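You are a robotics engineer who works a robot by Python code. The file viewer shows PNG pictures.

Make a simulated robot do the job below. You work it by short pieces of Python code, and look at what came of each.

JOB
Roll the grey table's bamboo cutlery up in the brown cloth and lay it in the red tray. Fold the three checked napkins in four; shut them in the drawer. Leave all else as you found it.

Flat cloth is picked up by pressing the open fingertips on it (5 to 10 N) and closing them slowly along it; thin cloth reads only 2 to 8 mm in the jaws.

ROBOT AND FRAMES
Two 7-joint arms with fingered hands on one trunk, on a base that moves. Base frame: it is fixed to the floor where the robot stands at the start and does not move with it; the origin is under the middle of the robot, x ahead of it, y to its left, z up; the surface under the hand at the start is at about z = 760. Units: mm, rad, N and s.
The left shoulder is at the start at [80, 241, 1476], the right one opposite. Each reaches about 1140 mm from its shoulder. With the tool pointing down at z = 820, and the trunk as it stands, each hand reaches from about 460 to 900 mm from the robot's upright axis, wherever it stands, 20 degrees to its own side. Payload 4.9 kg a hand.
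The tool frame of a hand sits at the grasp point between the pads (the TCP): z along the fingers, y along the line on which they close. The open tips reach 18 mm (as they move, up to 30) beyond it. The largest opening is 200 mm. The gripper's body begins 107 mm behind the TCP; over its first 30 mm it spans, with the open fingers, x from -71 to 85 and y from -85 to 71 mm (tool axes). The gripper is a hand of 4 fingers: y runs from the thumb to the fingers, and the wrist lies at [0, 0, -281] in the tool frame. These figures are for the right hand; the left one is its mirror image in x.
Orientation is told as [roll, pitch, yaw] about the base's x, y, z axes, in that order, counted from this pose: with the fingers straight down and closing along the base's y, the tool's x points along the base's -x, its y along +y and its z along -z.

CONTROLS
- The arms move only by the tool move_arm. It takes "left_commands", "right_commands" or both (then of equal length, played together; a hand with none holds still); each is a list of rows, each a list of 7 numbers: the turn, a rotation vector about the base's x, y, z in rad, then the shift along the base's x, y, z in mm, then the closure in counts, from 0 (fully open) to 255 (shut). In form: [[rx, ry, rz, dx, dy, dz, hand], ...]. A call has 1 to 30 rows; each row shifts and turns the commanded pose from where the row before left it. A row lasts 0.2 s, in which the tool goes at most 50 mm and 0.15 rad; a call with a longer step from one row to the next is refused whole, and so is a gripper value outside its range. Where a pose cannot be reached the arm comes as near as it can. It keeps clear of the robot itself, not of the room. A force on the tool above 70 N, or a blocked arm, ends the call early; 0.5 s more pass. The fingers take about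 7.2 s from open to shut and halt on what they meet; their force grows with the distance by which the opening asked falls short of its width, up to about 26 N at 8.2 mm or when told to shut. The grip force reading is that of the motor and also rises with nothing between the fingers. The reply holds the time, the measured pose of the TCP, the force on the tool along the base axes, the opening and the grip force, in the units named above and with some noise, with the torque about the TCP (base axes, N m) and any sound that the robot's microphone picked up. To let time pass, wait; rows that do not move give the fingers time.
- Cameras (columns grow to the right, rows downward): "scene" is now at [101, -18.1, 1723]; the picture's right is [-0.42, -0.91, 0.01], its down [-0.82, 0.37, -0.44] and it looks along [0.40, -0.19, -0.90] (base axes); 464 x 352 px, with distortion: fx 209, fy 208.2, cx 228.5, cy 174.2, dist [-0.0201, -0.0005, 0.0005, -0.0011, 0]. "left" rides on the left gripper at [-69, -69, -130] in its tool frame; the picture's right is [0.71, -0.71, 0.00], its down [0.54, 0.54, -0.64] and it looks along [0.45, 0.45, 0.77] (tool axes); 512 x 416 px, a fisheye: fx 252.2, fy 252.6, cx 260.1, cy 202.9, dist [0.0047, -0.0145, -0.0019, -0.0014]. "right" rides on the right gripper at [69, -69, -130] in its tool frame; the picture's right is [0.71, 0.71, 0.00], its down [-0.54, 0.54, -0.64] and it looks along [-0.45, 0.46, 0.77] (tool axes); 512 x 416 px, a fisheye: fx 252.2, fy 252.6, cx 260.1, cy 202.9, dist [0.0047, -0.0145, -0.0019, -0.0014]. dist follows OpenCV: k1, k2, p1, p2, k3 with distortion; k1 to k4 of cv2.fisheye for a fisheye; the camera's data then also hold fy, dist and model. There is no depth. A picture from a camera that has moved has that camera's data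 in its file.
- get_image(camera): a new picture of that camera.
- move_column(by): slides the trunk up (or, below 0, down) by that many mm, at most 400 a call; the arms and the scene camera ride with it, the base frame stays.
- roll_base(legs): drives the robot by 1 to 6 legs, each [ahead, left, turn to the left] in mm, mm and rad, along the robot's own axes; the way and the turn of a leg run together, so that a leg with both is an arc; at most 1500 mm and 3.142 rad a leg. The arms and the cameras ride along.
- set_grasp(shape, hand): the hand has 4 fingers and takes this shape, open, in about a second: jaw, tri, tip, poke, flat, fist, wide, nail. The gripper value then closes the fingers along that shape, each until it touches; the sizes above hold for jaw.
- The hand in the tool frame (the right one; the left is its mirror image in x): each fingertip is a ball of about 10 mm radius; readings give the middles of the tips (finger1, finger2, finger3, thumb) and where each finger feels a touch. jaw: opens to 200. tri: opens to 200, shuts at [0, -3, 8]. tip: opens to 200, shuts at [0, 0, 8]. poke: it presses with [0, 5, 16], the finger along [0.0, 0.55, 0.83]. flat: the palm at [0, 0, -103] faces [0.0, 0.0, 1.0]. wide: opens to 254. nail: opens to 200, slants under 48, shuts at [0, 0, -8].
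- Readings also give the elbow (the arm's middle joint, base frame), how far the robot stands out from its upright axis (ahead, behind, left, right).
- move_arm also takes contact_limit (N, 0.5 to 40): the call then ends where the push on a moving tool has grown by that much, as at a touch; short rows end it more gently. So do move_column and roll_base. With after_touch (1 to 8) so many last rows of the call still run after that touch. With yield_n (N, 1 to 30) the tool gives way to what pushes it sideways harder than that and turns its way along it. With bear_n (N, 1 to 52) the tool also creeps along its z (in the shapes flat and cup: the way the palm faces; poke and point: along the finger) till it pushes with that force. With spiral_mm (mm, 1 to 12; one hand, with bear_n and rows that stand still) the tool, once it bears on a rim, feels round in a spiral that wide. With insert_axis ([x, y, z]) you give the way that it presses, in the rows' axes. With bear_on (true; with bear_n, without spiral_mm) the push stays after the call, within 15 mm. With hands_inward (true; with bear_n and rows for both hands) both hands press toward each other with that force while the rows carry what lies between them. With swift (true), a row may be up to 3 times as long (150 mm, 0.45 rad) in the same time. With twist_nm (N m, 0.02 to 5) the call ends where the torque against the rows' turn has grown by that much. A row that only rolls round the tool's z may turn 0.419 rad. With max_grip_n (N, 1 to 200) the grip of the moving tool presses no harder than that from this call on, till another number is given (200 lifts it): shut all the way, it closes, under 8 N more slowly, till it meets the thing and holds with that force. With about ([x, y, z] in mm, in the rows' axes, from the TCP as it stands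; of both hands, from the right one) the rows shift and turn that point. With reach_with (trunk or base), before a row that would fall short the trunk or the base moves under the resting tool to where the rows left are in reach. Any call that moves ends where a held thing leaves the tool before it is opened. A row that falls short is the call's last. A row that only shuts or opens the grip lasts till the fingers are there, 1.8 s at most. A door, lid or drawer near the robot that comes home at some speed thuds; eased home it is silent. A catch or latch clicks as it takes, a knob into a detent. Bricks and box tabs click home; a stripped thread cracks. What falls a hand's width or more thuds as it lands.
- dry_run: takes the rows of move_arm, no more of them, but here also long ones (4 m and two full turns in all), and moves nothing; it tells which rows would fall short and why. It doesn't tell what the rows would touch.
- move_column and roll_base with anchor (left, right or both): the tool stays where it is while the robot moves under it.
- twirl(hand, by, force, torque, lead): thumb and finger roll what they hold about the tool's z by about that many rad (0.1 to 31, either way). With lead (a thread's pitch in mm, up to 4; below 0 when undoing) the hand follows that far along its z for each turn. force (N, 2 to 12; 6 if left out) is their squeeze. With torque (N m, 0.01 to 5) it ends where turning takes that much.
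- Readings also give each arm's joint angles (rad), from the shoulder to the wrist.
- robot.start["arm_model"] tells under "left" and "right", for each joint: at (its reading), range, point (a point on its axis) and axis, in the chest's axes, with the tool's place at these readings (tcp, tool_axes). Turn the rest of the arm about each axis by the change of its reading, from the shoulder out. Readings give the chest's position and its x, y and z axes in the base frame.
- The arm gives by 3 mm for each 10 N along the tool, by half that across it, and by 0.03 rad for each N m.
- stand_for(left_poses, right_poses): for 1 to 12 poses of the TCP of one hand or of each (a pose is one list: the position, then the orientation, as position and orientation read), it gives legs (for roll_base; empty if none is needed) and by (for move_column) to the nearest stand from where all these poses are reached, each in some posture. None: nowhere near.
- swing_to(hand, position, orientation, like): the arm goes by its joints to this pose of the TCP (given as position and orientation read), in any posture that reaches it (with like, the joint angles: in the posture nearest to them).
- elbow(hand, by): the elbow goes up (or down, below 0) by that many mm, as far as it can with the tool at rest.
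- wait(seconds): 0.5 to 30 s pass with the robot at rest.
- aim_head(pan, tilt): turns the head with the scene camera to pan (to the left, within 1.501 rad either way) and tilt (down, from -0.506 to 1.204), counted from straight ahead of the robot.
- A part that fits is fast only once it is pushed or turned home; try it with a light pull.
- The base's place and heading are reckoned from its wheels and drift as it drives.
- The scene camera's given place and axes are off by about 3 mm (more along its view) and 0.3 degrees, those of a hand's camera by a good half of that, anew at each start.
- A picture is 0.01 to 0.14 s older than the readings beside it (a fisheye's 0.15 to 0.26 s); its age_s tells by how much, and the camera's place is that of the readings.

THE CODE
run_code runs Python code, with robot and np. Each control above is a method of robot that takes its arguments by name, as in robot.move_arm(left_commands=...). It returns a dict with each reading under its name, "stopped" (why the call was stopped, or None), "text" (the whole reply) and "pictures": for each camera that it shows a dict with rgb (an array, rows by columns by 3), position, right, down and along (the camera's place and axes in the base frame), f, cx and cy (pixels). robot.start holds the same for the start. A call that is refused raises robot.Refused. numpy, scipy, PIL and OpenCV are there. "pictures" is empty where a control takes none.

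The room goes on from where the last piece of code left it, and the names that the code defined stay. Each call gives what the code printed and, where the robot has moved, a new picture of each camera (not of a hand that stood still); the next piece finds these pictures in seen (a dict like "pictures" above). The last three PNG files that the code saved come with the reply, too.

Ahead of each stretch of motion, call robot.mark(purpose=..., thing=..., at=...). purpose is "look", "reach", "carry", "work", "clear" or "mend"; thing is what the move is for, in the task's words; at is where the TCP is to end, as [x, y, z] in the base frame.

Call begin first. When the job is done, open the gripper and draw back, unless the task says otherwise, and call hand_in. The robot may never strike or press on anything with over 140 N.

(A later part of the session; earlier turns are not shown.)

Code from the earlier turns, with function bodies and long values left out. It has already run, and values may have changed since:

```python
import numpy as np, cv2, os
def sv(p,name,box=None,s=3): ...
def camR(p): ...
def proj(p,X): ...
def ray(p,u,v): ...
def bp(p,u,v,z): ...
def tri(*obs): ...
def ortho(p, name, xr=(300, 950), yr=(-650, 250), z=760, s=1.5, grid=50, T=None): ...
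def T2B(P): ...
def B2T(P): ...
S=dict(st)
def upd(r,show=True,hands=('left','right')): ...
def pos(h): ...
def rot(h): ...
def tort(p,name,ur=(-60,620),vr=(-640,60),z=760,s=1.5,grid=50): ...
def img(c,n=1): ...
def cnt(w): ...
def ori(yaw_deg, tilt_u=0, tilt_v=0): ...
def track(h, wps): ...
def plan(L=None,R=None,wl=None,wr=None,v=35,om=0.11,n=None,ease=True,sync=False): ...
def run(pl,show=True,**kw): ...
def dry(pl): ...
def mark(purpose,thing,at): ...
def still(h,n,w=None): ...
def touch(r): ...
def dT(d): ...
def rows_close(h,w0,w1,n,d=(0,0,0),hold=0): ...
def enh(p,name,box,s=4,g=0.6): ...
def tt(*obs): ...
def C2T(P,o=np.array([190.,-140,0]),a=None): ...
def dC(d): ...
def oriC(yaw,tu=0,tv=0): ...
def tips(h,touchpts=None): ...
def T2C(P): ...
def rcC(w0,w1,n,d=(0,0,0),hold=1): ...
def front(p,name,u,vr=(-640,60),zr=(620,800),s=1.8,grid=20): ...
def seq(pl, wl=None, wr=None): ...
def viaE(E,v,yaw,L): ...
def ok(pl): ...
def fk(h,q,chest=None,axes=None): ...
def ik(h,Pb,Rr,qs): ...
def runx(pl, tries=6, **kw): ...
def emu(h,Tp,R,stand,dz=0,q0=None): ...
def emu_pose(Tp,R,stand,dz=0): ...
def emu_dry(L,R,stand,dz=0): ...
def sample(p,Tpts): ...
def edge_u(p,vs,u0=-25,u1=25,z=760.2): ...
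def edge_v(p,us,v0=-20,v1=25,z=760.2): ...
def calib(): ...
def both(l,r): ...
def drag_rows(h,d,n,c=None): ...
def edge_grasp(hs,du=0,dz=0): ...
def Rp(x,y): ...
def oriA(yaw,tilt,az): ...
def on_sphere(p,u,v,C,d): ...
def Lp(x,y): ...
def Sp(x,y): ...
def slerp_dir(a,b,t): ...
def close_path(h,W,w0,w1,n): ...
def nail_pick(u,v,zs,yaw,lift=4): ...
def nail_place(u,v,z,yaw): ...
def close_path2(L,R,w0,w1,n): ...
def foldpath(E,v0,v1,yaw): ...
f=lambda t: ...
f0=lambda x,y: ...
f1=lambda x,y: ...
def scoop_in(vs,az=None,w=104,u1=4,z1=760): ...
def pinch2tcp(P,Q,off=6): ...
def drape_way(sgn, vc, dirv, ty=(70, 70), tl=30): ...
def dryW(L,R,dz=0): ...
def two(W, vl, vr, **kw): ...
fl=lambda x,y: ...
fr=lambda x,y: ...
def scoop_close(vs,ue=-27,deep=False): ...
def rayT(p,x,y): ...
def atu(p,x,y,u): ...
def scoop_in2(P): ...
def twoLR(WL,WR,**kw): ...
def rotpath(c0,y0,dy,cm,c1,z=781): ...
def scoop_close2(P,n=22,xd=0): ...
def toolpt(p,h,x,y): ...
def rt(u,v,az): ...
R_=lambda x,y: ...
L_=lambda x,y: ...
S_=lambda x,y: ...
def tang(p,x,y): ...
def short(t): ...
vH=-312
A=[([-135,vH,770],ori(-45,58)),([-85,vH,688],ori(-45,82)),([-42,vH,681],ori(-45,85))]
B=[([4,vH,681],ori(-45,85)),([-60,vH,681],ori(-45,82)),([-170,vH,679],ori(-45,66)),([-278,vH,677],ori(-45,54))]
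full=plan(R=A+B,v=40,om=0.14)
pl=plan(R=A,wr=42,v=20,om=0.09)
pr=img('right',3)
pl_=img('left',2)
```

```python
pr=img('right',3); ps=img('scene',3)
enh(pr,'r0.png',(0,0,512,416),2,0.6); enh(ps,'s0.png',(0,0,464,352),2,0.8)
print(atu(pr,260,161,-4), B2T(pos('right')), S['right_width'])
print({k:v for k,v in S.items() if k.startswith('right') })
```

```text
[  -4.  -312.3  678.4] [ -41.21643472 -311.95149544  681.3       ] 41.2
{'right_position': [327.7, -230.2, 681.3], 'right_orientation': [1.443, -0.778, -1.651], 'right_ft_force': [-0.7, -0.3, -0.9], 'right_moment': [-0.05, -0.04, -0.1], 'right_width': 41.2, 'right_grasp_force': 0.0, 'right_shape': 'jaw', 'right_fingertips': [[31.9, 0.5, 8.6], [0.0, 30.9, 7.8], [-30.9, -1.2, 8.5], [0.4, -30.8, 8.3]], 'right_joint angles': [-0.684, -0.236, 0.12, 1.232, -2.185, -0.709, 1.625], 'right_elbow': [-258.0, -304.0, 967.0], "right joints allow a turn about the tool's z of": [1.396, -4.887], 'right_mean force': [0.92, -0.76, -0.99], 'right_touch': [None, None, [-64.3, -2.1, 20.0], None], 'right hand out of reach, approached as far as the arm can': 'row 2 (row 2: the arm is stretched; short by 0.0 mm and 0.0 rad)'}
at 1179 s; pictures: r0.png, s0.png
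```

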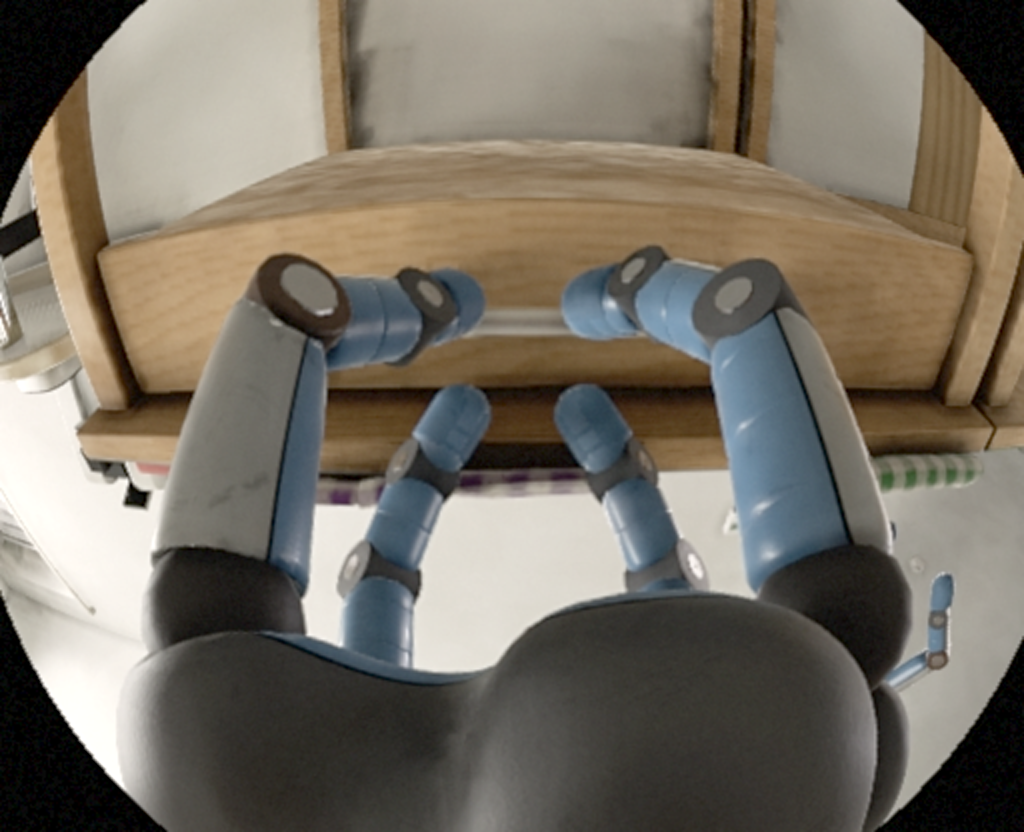

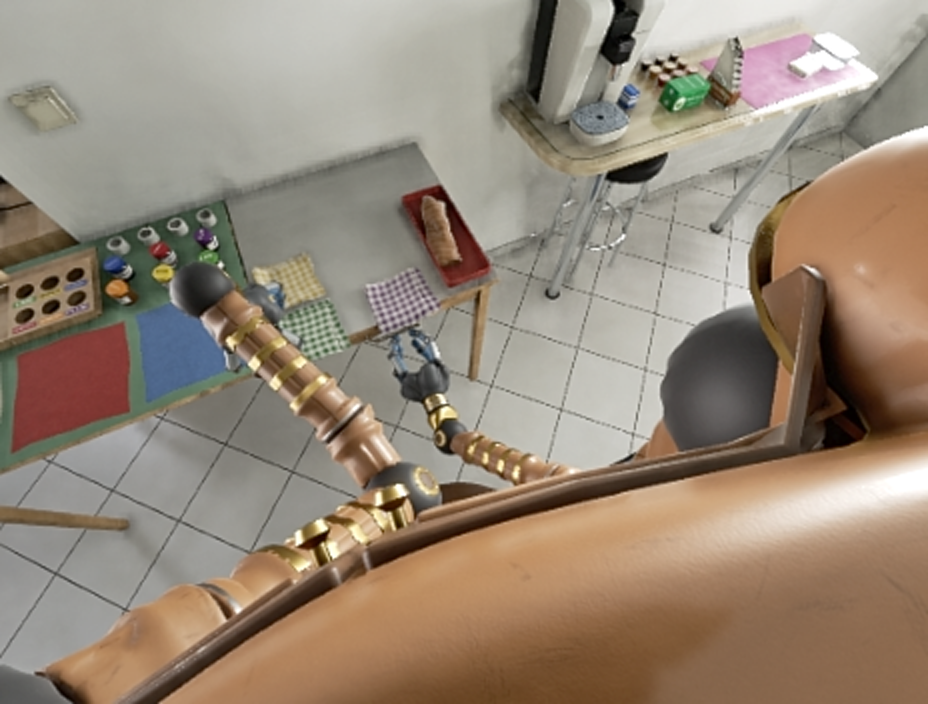

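```python
mark('reach','drawer handle',[4,-312,680])
r=run(plan(R=[([4,-312,680],ori(-45,85))],v=12),contact_limit=10)
if not r['stopped']:
    r=runx({'right_commands':rows_close('right',41,0,7,hold=1)},max_grip_n=200)
print(r['text'])
```

```text
t 1181.1 stopped: None
  right B [372.3, -238.7, 679.7] T [   4.2 -312.6  679.7] o [1.454, -0.784, -1.658] F [0.6, -1.2, -1.4] w 41.2 g 0.1
 (notice in row 4 )
 (notice in row 2 )
t 1186.7 stopped: None
  right B [376.0, -238.7, 679.7] T [   7.8 -312.   679.7] o [1.454, -0.782, -1.66] F [5.9, -2.7, 0.6] w 12.9 g 25.8
time: 1186.7
left_position: [420.2, 38.2, 887.5]
left_orientation: [0.22, 0.216, -2.51]
left_ft_force: [0.7, 0.5, -0.3]
left_mean force: [0.45, 0.51, -0.56]
left_moment: [0.01, 0.09, 0.13]
left_width: 104.3
left_grasp_force: 0.0
left_shape: jaw
left_fingertips: [[-62.2, -0.4, 8.3], [0.0, 61.8, 8.2], [62.0, 0.1, 7.4], [0.0, -62.3, 7.6]]
left_joint angles: [-1.33, 0.569, 1.515, 2.002, -0.489, -1.667, -1.201]
left_elbow: [-64.0, -32.0, 1035.0]
right_position: [376.0, -238.7, 679.7]
right_orientation: [1.454, -0.782, -1.66]
right_ft_force: [5.9, -2.7, 0.6]
right_mean force: [3.47, -2.54, 0.36]
right_moment: [0.16, 0.13, 0.23]
right_width: 12.9
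right_grasp_force: 25.8
right_shape: jaw
right_fingertips: [[7.6, -0.1, 4.1], [2.0, 9.1, 3.9], [-7.9, -1.3, 5.2], [-0.5, -11.6, 4.2]]
right_joint angles: [-0.693, -0.141, 0.209, 1.14, -2.288, -0.661, 1.695]
right_elbow: [-220.0, -287.0, 963.0]
right joints allow a turn about the tool's z of: [1.222, -4.712]
trunk travel left (down, up): [-429.0, 411.0]
robot x, y, heading: [-242.1, -16.9, -0.167]
stands out: [710.0, 300.0, 350.0, 340.0]
chest position: [-225.6, -12.8, 1412.0]
chest axes: [[0.9855, -0.1693, -0.0112], [0.1693, 0.9856, -0.0047], [0.0118, 0.0027, 0.9999]]
head pan, tilt: [-0.433, 1.108]
at 1187 s; pictures: scene, right
```

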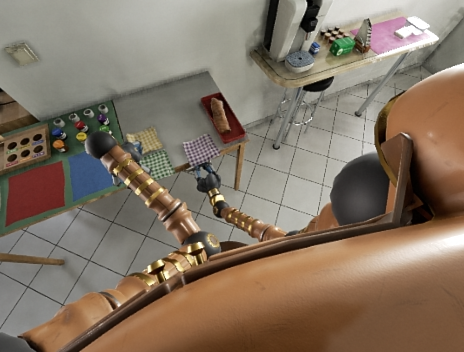

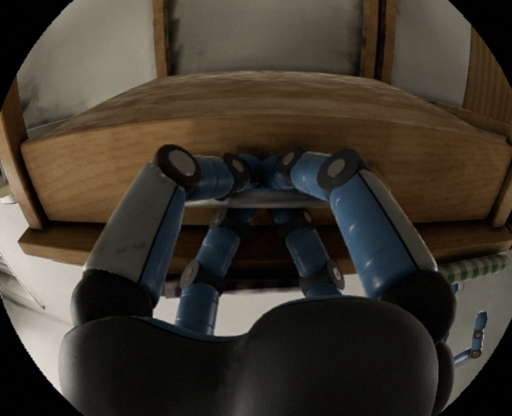

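```python
B=[([-60,-312,679.3],ori(-45,82)),([-170,-312,676.5],ori(-45,66)),([-278,-312,674],ori(-45,54))]
pl=plan(R=B,v=14)
if ok(pl):
    mark('work','drawer',[-278,-312,674])
    pl=plan(R=B[:1],v=10)
    r=run(pl,contact_limit=40,yield_n=8)
    print(short(r['text']))
```

```text
dry: 23 every row is in reach
right fingertips at the last pose, as now bent (base frame): [[92.0, -184.0, 668.0], [99.0, -183.0, 676.0], [97.0, -197.0, 676.0], [90.0, -197.0, 665.0]]
t 1190.0 stopped: None
  right B [307.4, -226.6, 679.2] T [ -61.8 -311.9  679.2] o [1.377, -0.77, -1.606] F [4.8, -2.4, -1.3] w 13.2 g 26.2
time: 1190.0
left_position: [420.0, 38.2, 887.6]
left_orientation: [0.22, 0.218, -2.51]
left_ft_force: [0.5, 0.5, -0.3]
left_moment: [0.02, 0.05, 0.13]
left_width: 104.3
left_grasp_force: 0.0
left_shape: jaw
left_fingertips: [[-62.2, -0.4, 8.3], [0.0, 61.8, 8.2], [62.0, 0.1, 7.4], [0.0, -62.3, 7.6]]
left_joint angles: [-1.328, 0.569, 1.513, 2.0, -0.489, -1.667, -1.201]
left_elbow: [-64.0, -32.0, 1035.0]
right_positio
at 1190 s; pictures: scene, right
```

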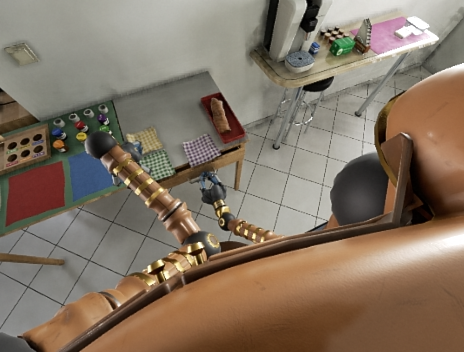

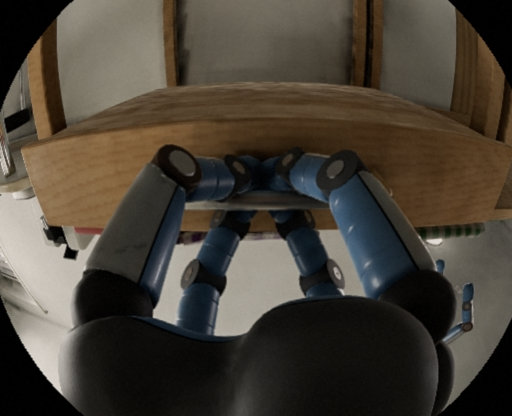

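```python
r=run(plan(R=B[1:],v=14),contact_limit=18,yield_n=8,max_grip_n=14)
print(r['right_moment'], r['right_fingertips'])
ps=img('scene',3); enh(ps,'s0.png',(100,90,290,260),5,0.8)
```

```text
t 1199.0 stopped: None
  right B [95.4, -189.4, 675.2] T [-277.1 -311.7  675.2] o [0.764, -0.611, -1.206] F [4.0, 0.1, -1.2] w 11.6 g 14.2
[0.08, 0.15, -0.31] [[8.8, -0.8, 4.6], [0.3, 9.7, 6.7], [-8.7, -0.5, 5.7], [0.4, -12.9, 5.8]]
at 1199 s; pictures: scene, right, s0.png
```

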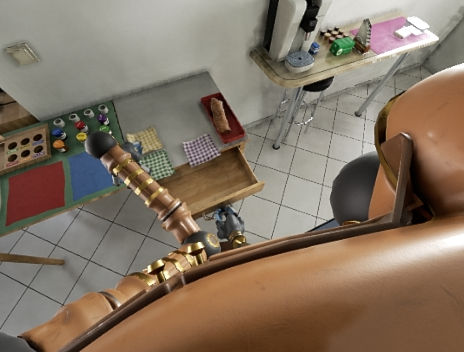

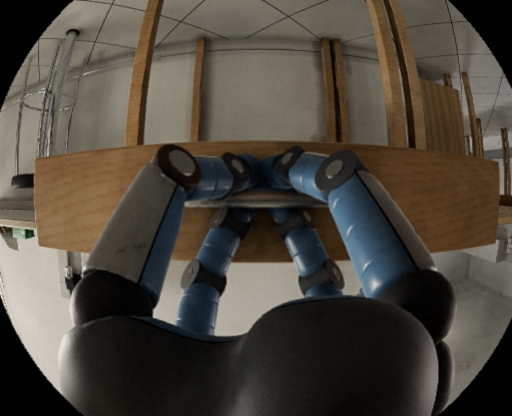

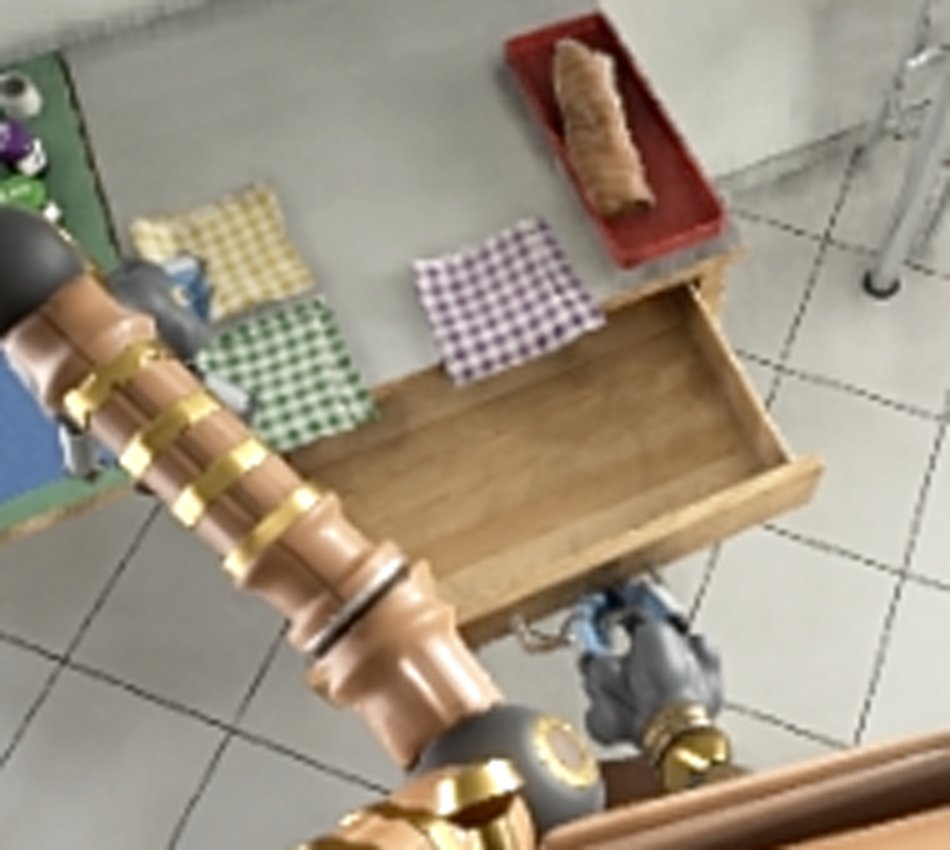

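```python
pL=img('left',3); enh(pL,'l0.png',(0,0,512,416),2,0.7)
tort(ps,'s1.png',(-330,120),(-620,40),z=738,s=1.6,grid=50)
tort(pL,'l1.png',(-330,120),(-620,40),z=738,s=1.6,grid=50)
print(B2T(pL['position']))
```

```text
[-128.51479031  -31.39090108  981.3       ]
at 1199 s; pictures: l0.png, s1.png, l1.png
```

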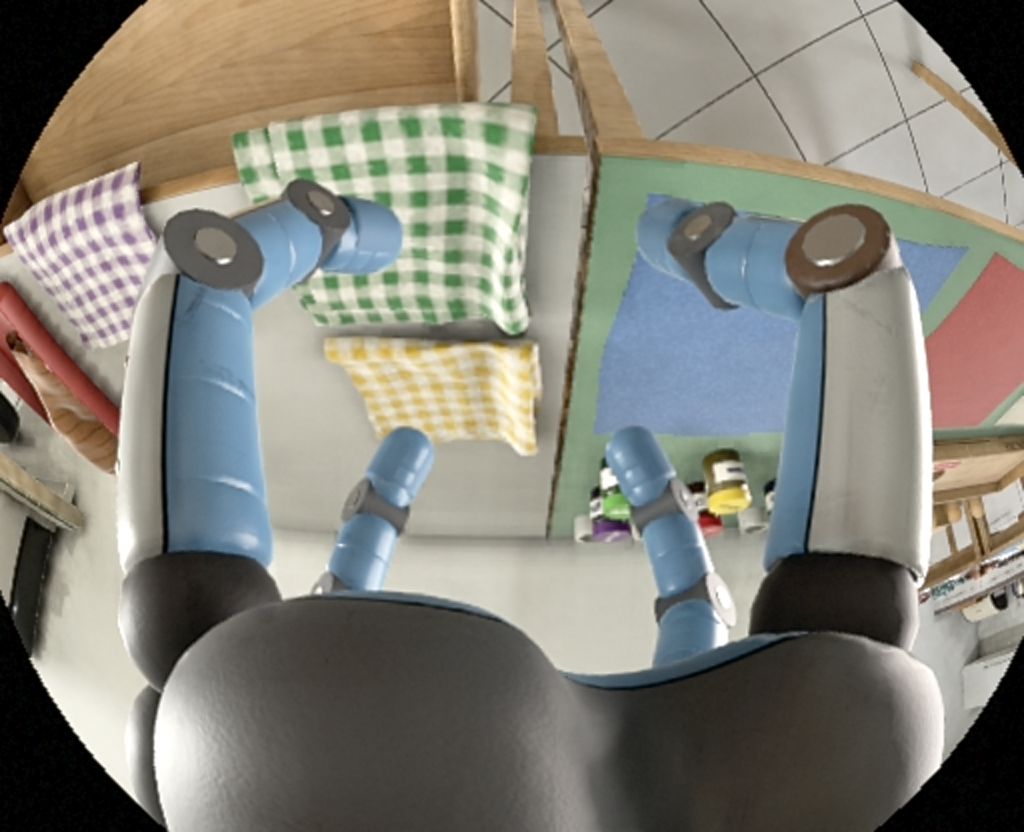

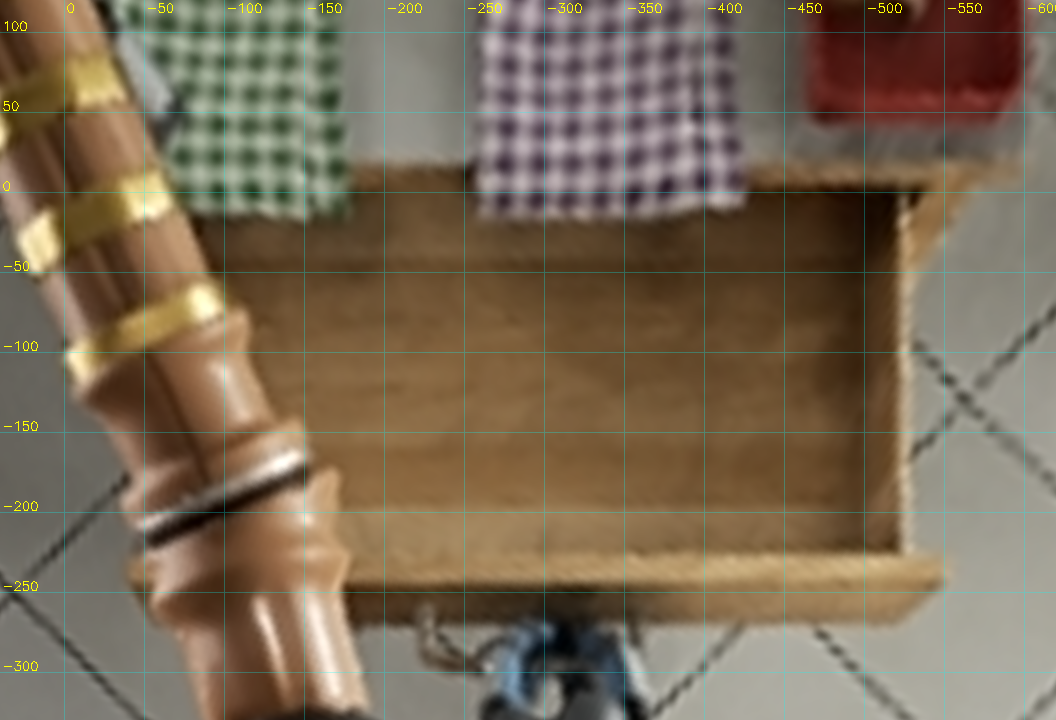

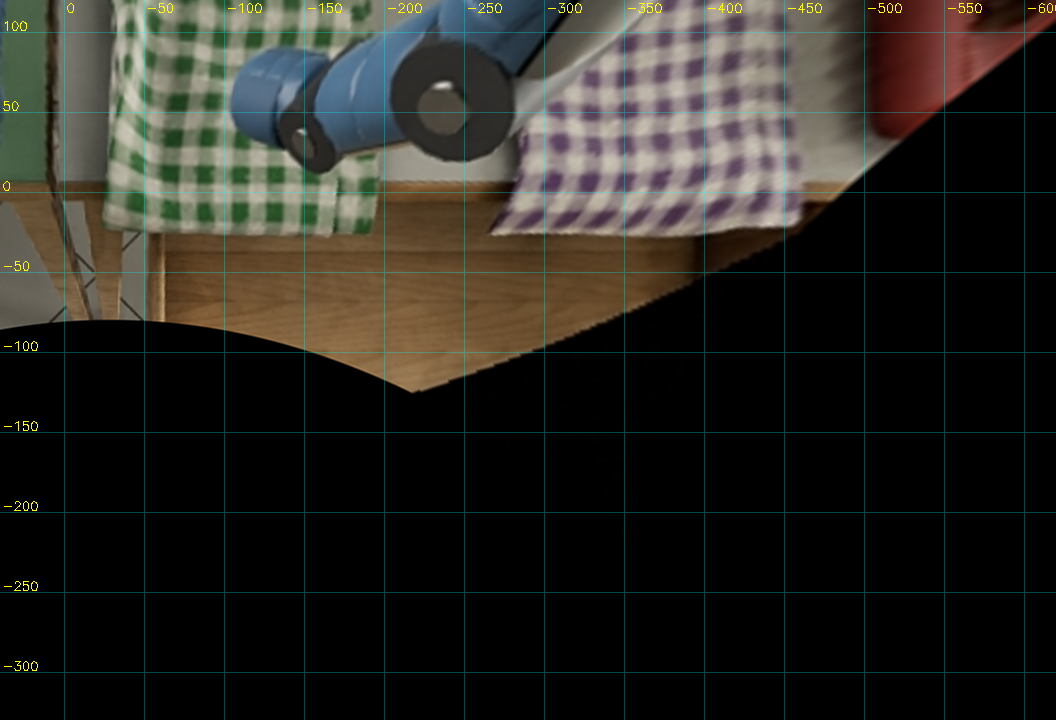

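```python
bk=np.array([-np.sin(np.radians(54)),0,np.cos(np.radians(54))])
p0=B2T(pos('right'))
rel=rows_close('right',11,25,3,d=bk*6)+rows_close('right',25,41,3,d=bk*13)
W=[(list(p0+bk*19),ori(-45,54)),(list(p0+bk*42),ori(-45,49)),([-316,-314,760],ori(-45,36)),([-285,-317,822],ori(-45,28)),([-170,-320,845],ori(-45,28)),([-40,-322,832],ori(-45,30))]
pl=plan(R=W,v=25)
ok(pl)
print(B2T(ps['position']))
```

```text
dry: 19 every row is in reach
right fingertips at the last pose, as now bent (base frame): [[323.0, -234.0, 824.0], [336.0, -234.0, 829.0], [332.0, -249.0, 829.0], [319.0, -249.0, 822.0]]
[-536.49390218 -218.51295826 1658.1       ]
at 1199 s; pictures: scene
```

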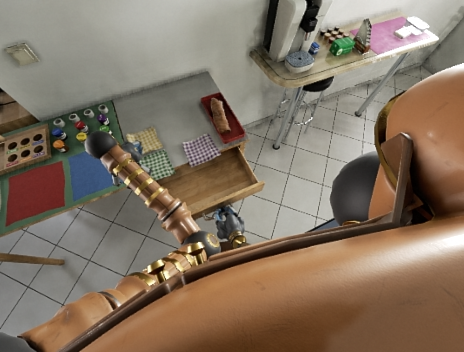

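```python
mark('clear','drawer handle',[-311,-312,700])
r=runx({'right_commands':rel},max_grip_n=12)
print(r['right_fingertips'])
if not r['stopped'] and r['right_width']>33:
    W=[(list(p0+bk*42),ori(-45,49)),([-316,-314,760],ori(-45,36)),([-285,-317,822],ori(-45,28)),([-170,-320,845],ori(-45,28)),([-50,-322,828],ori(-45,33))]
    pl=plan(R=W,v=25)
    rows=pl['right_commands']
    for i,row in enumerate(rows):
        row[6]=cnt(41 if i<4 else 114)
    mark('reach','purple napkin',[-50,-322,828])
    r=run(pl)
    pr=img('right',3); ps=img('scene',3)
    enh(pr,'r0.png',(0,0,512,416),2,0.7)
    tort(pr,'r1.png',(-150,150),(-620,40),z=730,s=1.6,grid=50)
```

```text
t 1201.3 stopped: None
  right B [78.7, -186.5, 685.9] T [-294.  -311.8  685.9] o [0.764, -0.613, -1.204] F [1.2, -0.7, -1.5] w 39.9 g 0.0
[[30.5, -0.1, 8.2], [-0.1, 30.6, 7.2], [-29.1, 0.4, 8.3], [0.7, -29.7, 7.6]]
t 1205.3 stopped: None
  right B [317.9, -238.7, 827.2] T [ -49.4 -322.   827.2] o [0.428, -0.393, -1.049] F [0.9, -1.3, -0.8] w 112.9 g 0.1
at 1205 s; pictures: scene, right, r0.png, r1.png
```

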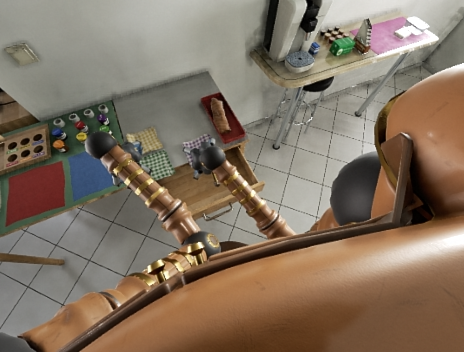

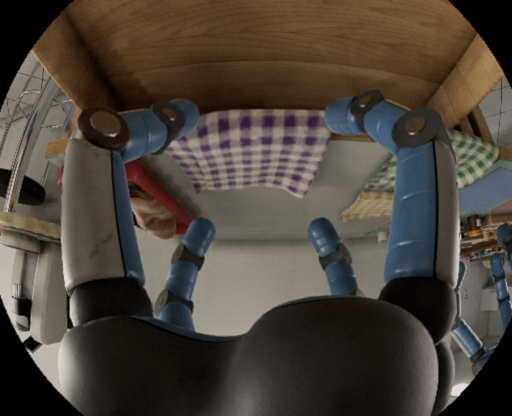

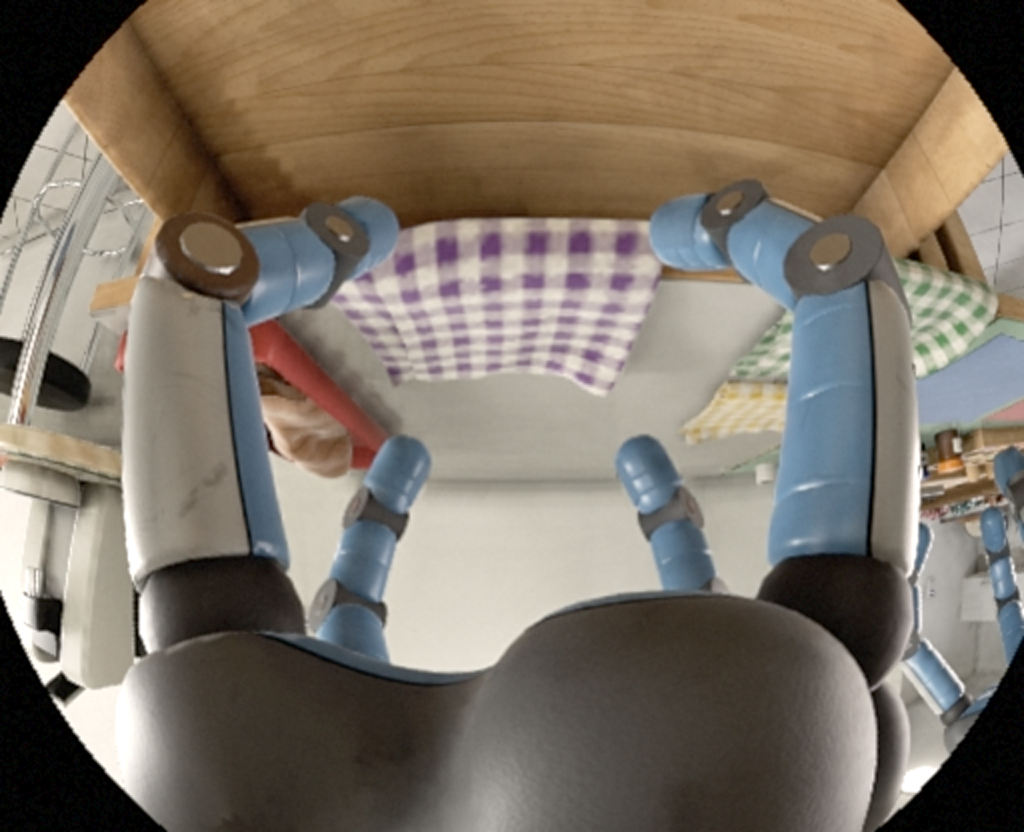

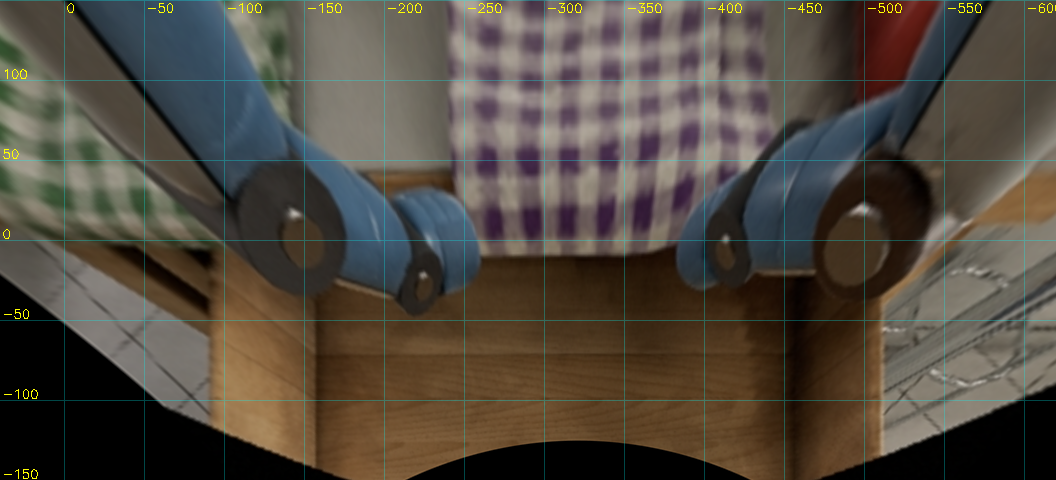

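```python
vL,vR=-95,-322
Lw=[([-38,-80,835],ori(-135,34)),([-47,vL,795],ori(-135,46)),([-42,vL,764],ori(-135,50))]
Rw=[([-49,vR,812],ori(-45,40)),([-47,vR,790],ori(-45,47)),([-42,vR,765],ori(-45,50))]
pl=plan(L=Lw,R=Rw,wl=104,wr=108,v=20,om=0.08,sync=True)
if ok(pl):
    mark('reach','green and purple napkins',[-42,vR,765])
    r=run(pl)
    pr=img('right',3); pL=img('left',3)
    enh(pr,'r0.png',(0,0,512,416),2,0.6); enh(pL,'l0.png',(0,0,512,416),2,0.6)
    print(B2T(pr['position']),B2T(pL['position']))
```

```text
dry: 11 every row is in reach
left fingertips at the last pose, as now bent (base frame): [[335.0, -56.0, 725.0], [390.0, -65.0, 793.0], [405.0, 21.0, 793.0], [350.0, 31.0, 725.0]]
right fingertips at the last pose, as now bent (base frame): [[309.0, -190.0, 725.0], [368.0, -200.0, 797.0], [352.0, -292.0, 796.0], [294.0, -282.0, 724.0]]
t 1209.2 stopped: None
  left B [363.6, -16.2, 764.1] T [-42.7 -95.  764.1] o [0.7, 0.571, -2.316] F [1.8, -1.1, -1.0] w 104.3 g 0.0
  right B [324.8, -240.1, 765.1] T [ -42.4 -322.2  765.1] o [0.705, -0.574, -1.173] F [1.1, -1.4, -2.0] w 108.2 g 0.1
[-204.18746216 -322.766495    772.7       ] [-204.5131876   -94.92147333  772.7       ]
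at 1209 s; pictures: scene, right, left, r0.png, l0.png
```

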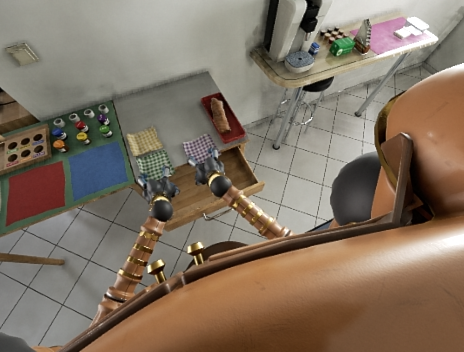

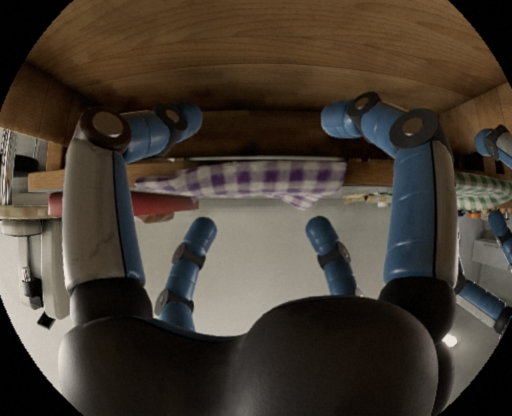

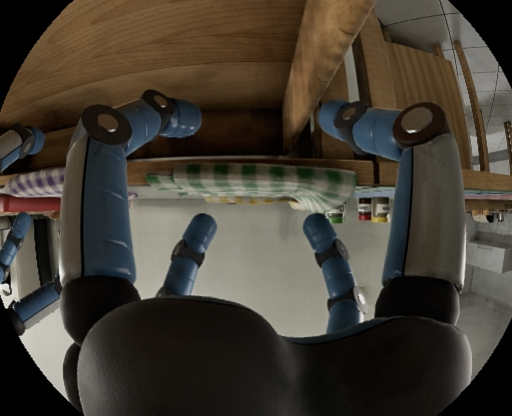

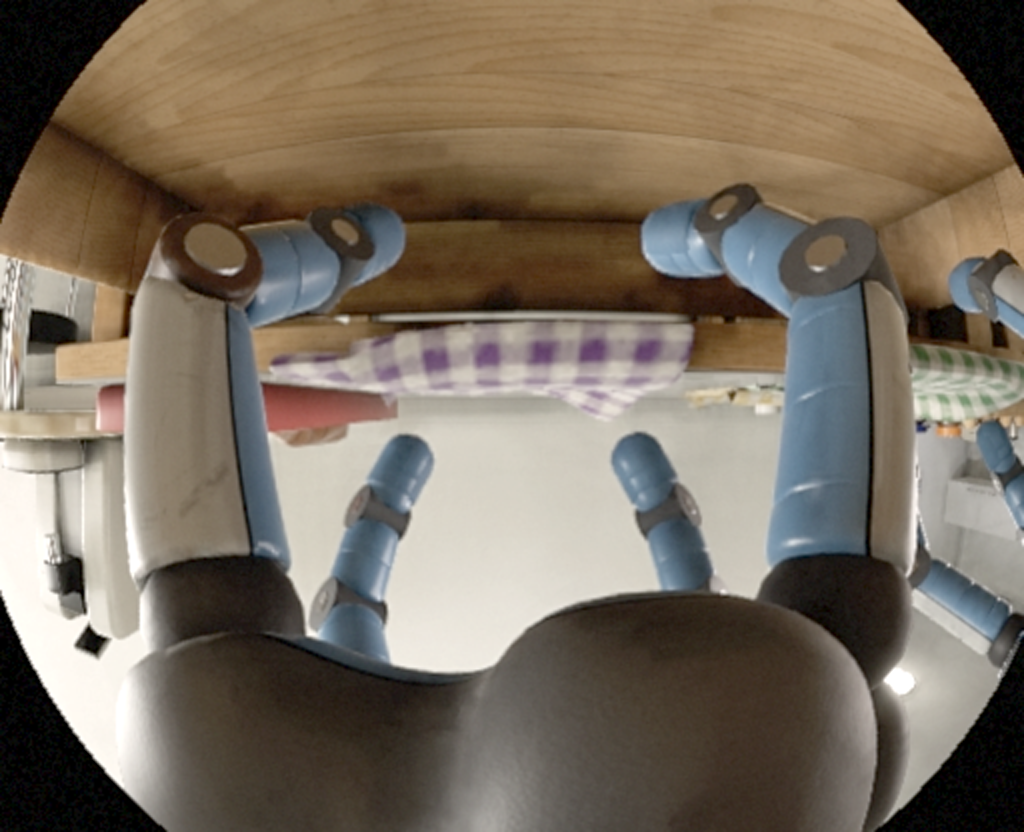

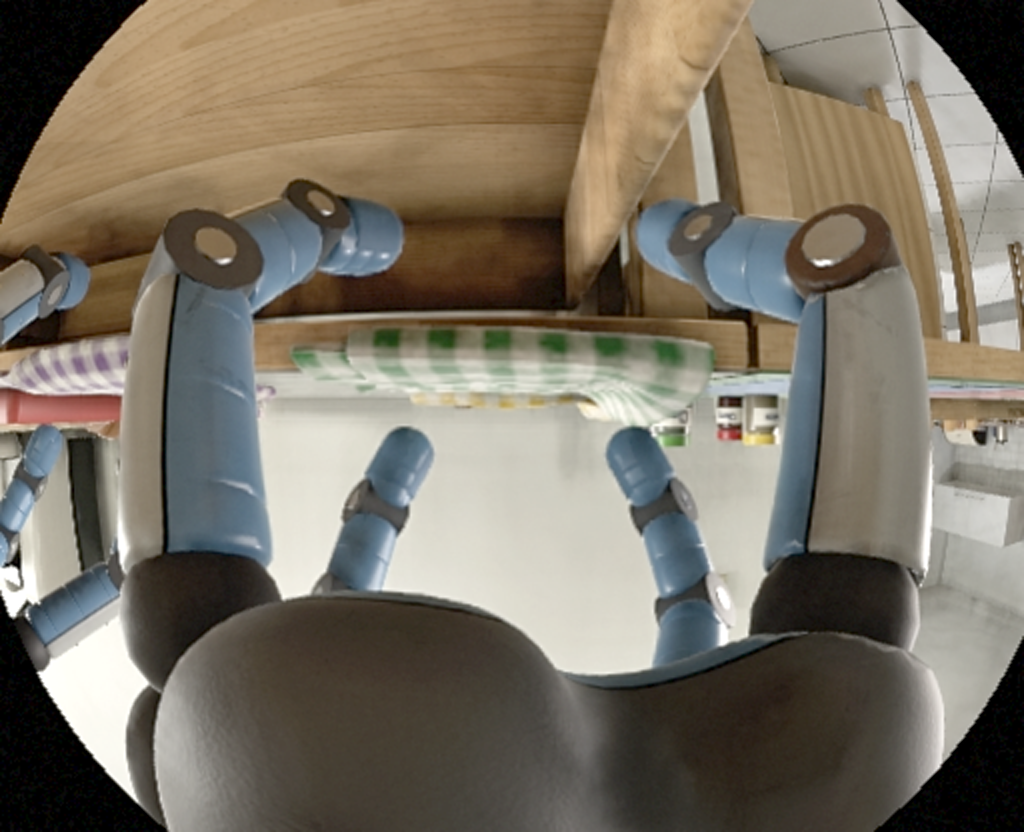

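```python
def atz(p,x,y,z):
    o,d=rayT(p,x,y); return (o+d*(z-o[2])/d[2]).round(1)
def atv(p,x,y,v):
    o,d=rayT(p,x,y); return (o+d*(v-o[1])/d[1]).round(1)
print('L floor line1',atz(pL,260,62,648),'line2',atz(pL,260,110,648),'corner',atz(pL,283,110,648))
print('L side wall floor',atz(pL,305,5,648),atz(pL,292,62,648))
print('L side wall top outer',atv(pL,372,5,-54),atv(pL,335,70,-54),atv(pL,300,130,-54),atv(pL,289,151,-54))
print('L back top',atu(pL,260,155,atz(pL,260,110,648)[0]))
print('L leg',atu(pL,322,135,15),atu(pL,360,140,15))
print('green flap',atu(pL,260,164,-32),atu(pL,175,166,-32),atu(pL,355,172,-32),atu(pL,147,175,-32))
print('purple flap',atu(pr,260,161,-29),atu(pr,346,163,-29),atu(pr,178,172,-29),atu(pr,136,180,-29))
print('R floor',atz(pr,260,110,648),atz(pr,26,62,648),atz(pr,500,83,648))
```

```text
L floor line1 [ -4.7 -95.5 648. ] line2 [119.2 -95.7 648. ] corner [118.2 -64.8 648. ]
L side wall floor [-81.9 -66.9 648. ] [ -6.  -67.1 648. ]
L side wall top outer [-139.3  -54.   700.1] [-83.1 -54.  699.7] [ 47.6 -54.  697.2] [151.1 -54.  698.2]
L back top [119.2 -95.6 710.5]
L leg [ 15.  -39.  710.9] [ 15.   -1.5 713.6]
green flap [-32.  -95.3 745.9] [ -32.  -156.2  746.4] [-32.  -26.7 750.3] [ -32.  -178.6  752.3]
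purple flap [ -29.  -322.6  744.3] [ -29.  -259.9  744.6] [ -29.  -381.9  751.3] [ -29.  -416.6  756.3]
R floor [ 124.9 -322.4  648. ] [ -81.9 -531.1  648. ] [-55.5 -71.  648. ]
at 1209 s; pictures: none, as the robot has not moved
```

```python
def scoop_close3(P,n=22,xd=4):
    out={}
    wmax=max(S[h+'_width'] for h in P)
    ws=np.linspace(wmax,0,n+1)[1:]
    for h,(v,e) in P.items():
        f=(e+19)/(-8.0); p=B2T(pos(h)); w0=S[h+'_width']
        K=[(w0+0.01,p[0],p[2]),(93,15.6+xd*0.7,762),(82,3,764.5),(70,-4-f,771.5),(40,-10.5-4*f,778),(20,-15-6*f,780),(0,e,779)]
        Kw=np.array([k[0] for k in K])[::-1]; Ku=np.array([k[1] for k in K])[::-1]; Kz=np.array([k[2] for k in K])[::-1]
        rows=[]
        for w in ws:
            w=min(w,w0)
            q=np.array([np.interp(w,Kw,Ku),v,np.interp(w,Kw,Kz)])
            rows.append([0,0,0]+dT(q-p)+[cnt(w) if w>0.5 else 255]); p=q
        rows.append([0,0,0,0,0,0,255])
        out[h+'_commands']=rows
    return out
vL,vR=-96,-322
pl=plan(L=[([-20,vL,761],ori(-135,50)),([20,vL,760],ori(-135,50))],R=[([-20,vR,761],ori(-45,50)),([20,vR,760],ori(-45,50))],v=15,sync=True)
mark('reach','green and purple napkins',[20,vR,760])
r=run(pl,contact_limit=10)
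if not r['stopped']:
    r=runx(scoop_close3({'left':(vL,-21),'right':(vR,-21)}),max_grip_n=12)
pr=img('right',3); pL=img('left',3)
enh(pr,'r0.png',(100,80,420,320),3,0.6); enh(pL,'l0.png',(100,80,420,320),3,0.6)
```

```text
t 1212.3 stopped: None
  left B [425.5, -28.2, 759.4] T [ 20.4 -96.1 759.4] o [0.698, 0.569, -2.318] F [1.7, -0.3, -1.1] w 104.3 g 0.1
  right B [386.0, -250.9, 760.0] T [  19.8 -322.3  760. ] o [0.703, -0.574, -1.173] F [0.1, -1.4, -3.7] w 108.2 g 0.0
t 1217.6 stopped: None
  left B [384.9, -20.9, 779.5] T [-20.9 -95.9 779.5] o [0.7, 0.571, -2.316] F [2.9, -2.1, -2.2] w 24.1 g 5.0
  right B [346.1, -243.2, 779.4] T [ -20.9 -321.6  779.4] o [0.703, -0.574, -1.173] F [1.5, 1.5, -1.9] w 27.7 g 5.3
at 1218 s; pictures: scene, right, left, r0.png, l0.png
```

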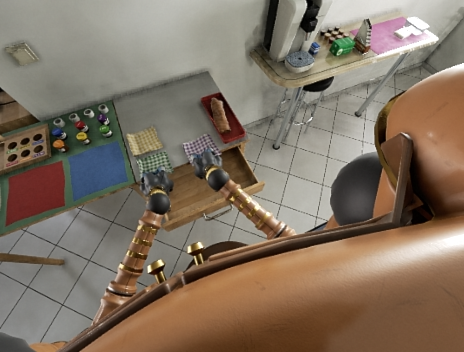

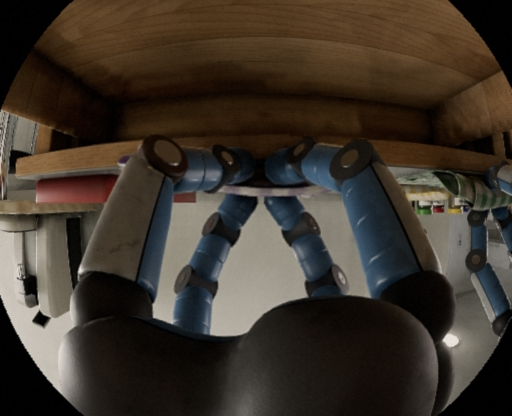

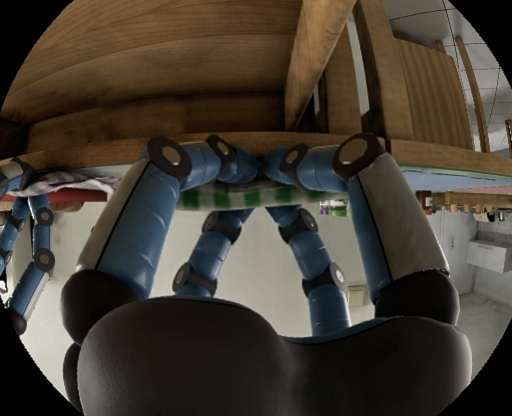

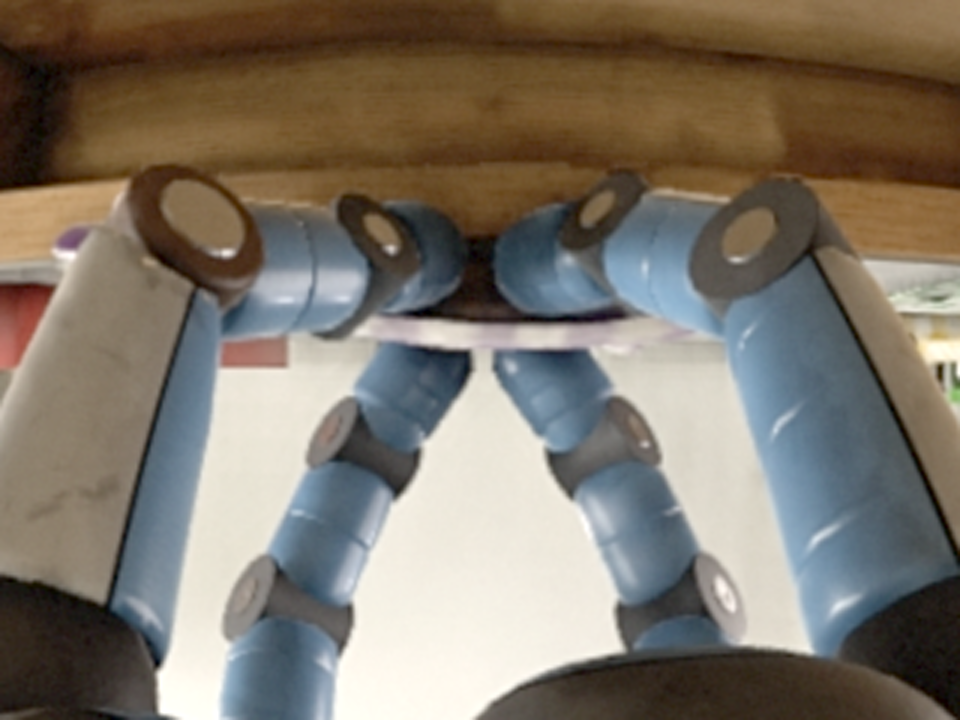

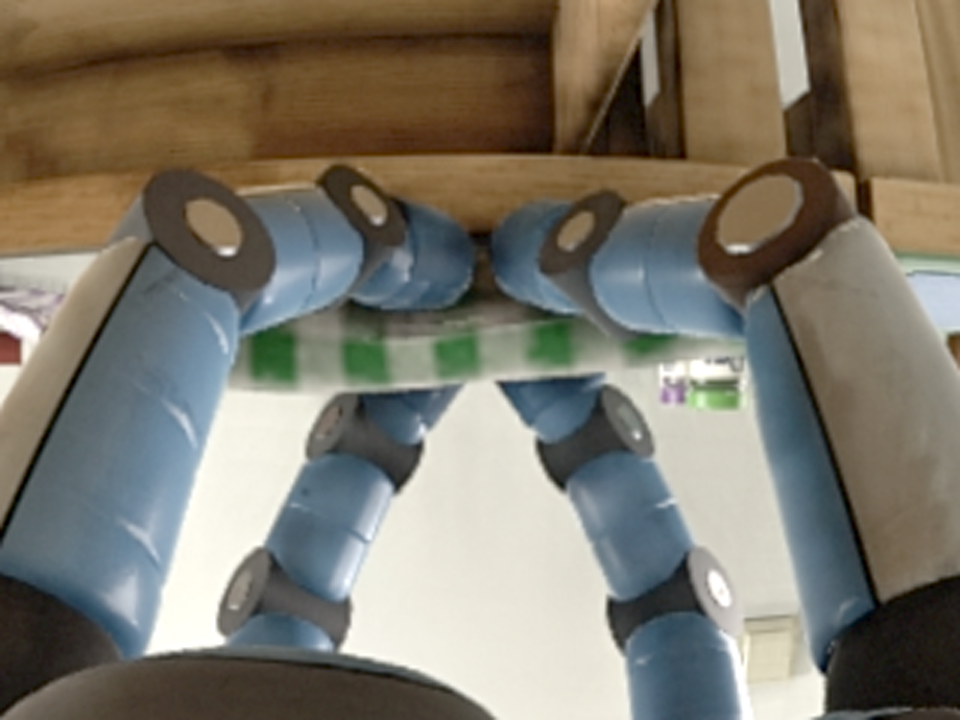

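```python
print(S['left_fingertips'],S['right_fingertips'])
r=runx(both(still('left',3),still('right',3)))
print(S['left_fingertips'],S['right_fingertips'],r.get('left_touch'),r.get('right_touch'))
pr=img('right',3); pL=img('left',3)
enh(pr,'r0.png',(160,120,360,270),4,0.5); enh(pL,'l0.png',(160,120,360,270),4,0.5)
```

```text
[[-15.2, -0.4, 3.9], [-0.1, 14.5, 3.9], [14.5, 0.5, 5.0], [0.2, -17.4, 5.2]] [[16.4, -0.5, 5.2], [0.4, 15.4, 5.2], [-16.9, 0.1, 5.1], [0.5, -20.0, 5.4]]
t 1218.7 stopped: None
  left B [384.9, -20.9, 779.5] T [-20.9 -95.9 779.5] o [0.7, 0.571, -2.316] F [2.8, -2.1, -2.2] w 21.4 g 5.1
  right B [346.1, -243.2, 779.4] T [ -20.9 -321.6  779.4] o [0.703, -0.574, -1.173] F [1.7, 1.4, -2.0] w 22.8 g 5.7
[[-14.9, -1.1, 4.8], [1.2, 14.4, 4.8], [13.6, 0.9, 4.7], [1.1, -16.0, 5.7]] [[14.1, -1.4, 4.8], [-0.9, 14.3, 4.7], [-14.8, -0.2, 3.8], [0.7, -17.1, 6.0]] None None
at 1219 s; pictures: scene, right, r0.png, l0.png
```

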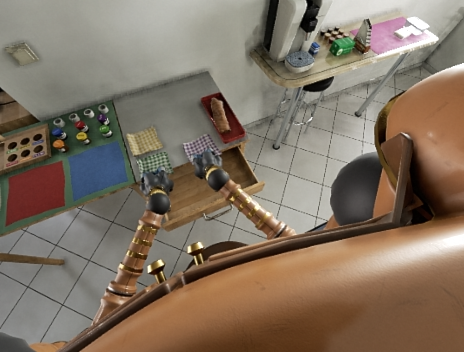

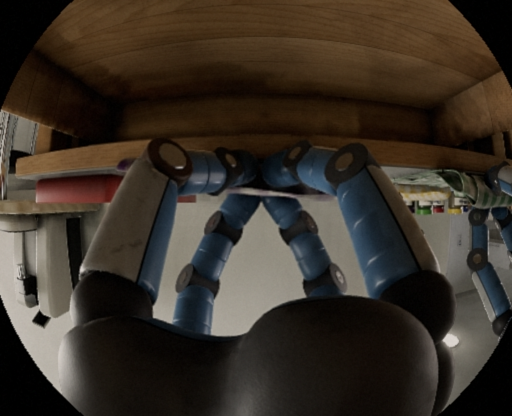

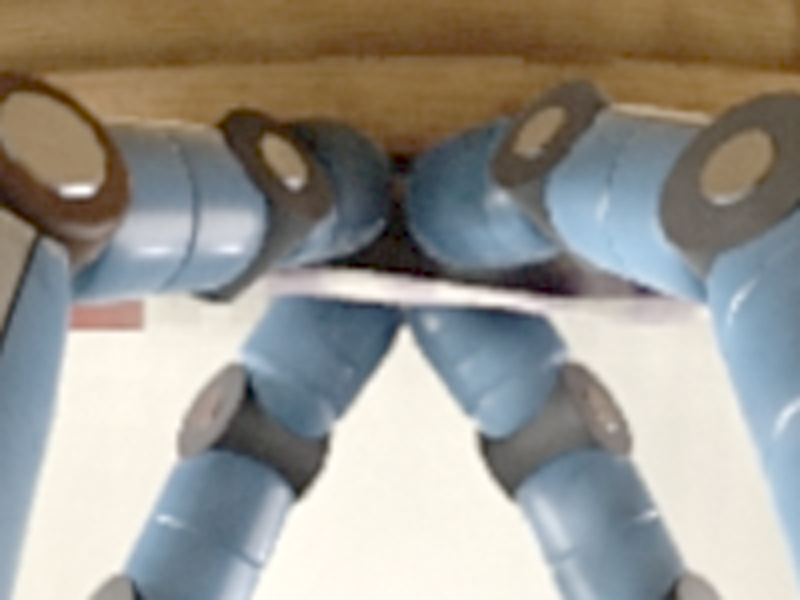

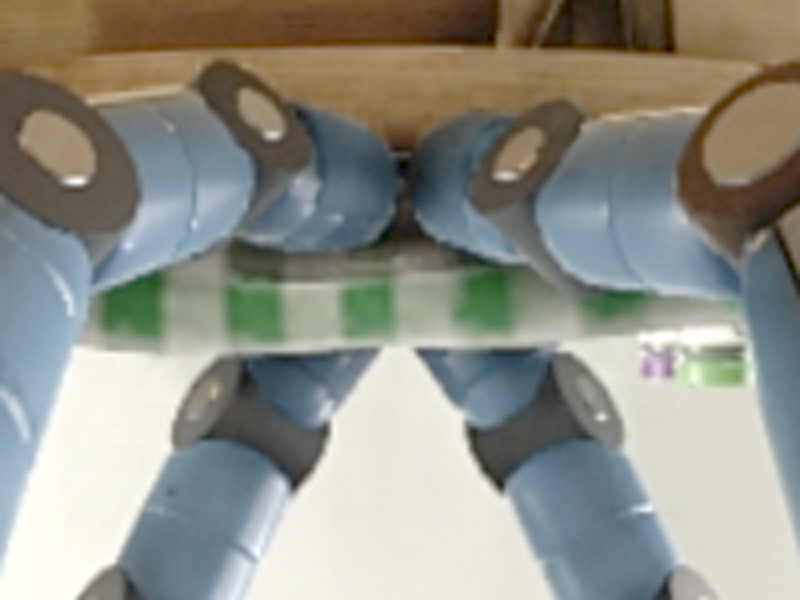

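```python
r=upd(robot.wait(seconds=1.5))
print(S['left_fingertips'],S['right_fingertips'],r.get('left_touch'),r.get('right_touch'))
pr=img('right',3); pL=img('left',3)
enh(pr,'r0.png',(160,120,360,270),4,0.5); enh(pL,'l0.png',(160,120,360,270),4,0.5)
```

```text
t 1220.2 stopped: None
  left B [384.9, -20.9, 779.5] T [-20.9 -95.9 779.5] o [0.7, 0.571, -2.316] F [2.9, -2.1, -2.3] w 21.4 g 5.9
  right B [346.1, -243.3, 779.4] T [ -20.8 -321.7  779.4] o [0.703, -0.574, -1.173] F [1.6, 1.3, -2.0] w 19.8 g 5.6
[[-14.9, -1.1, 4.8], [1.2, 14.4, 4.8], [13.6, 0.9, 4.7], [1.1, -16.0, 5.7]] [[13.6, -1.3, 4.8], [-0.9, 14.3, 4.7], [-14.2, 0.8, 4.9], [-0.2, -16.1, 6.4]] None None
at 1220 s; pictures: scene, r0.png, l0.png
```

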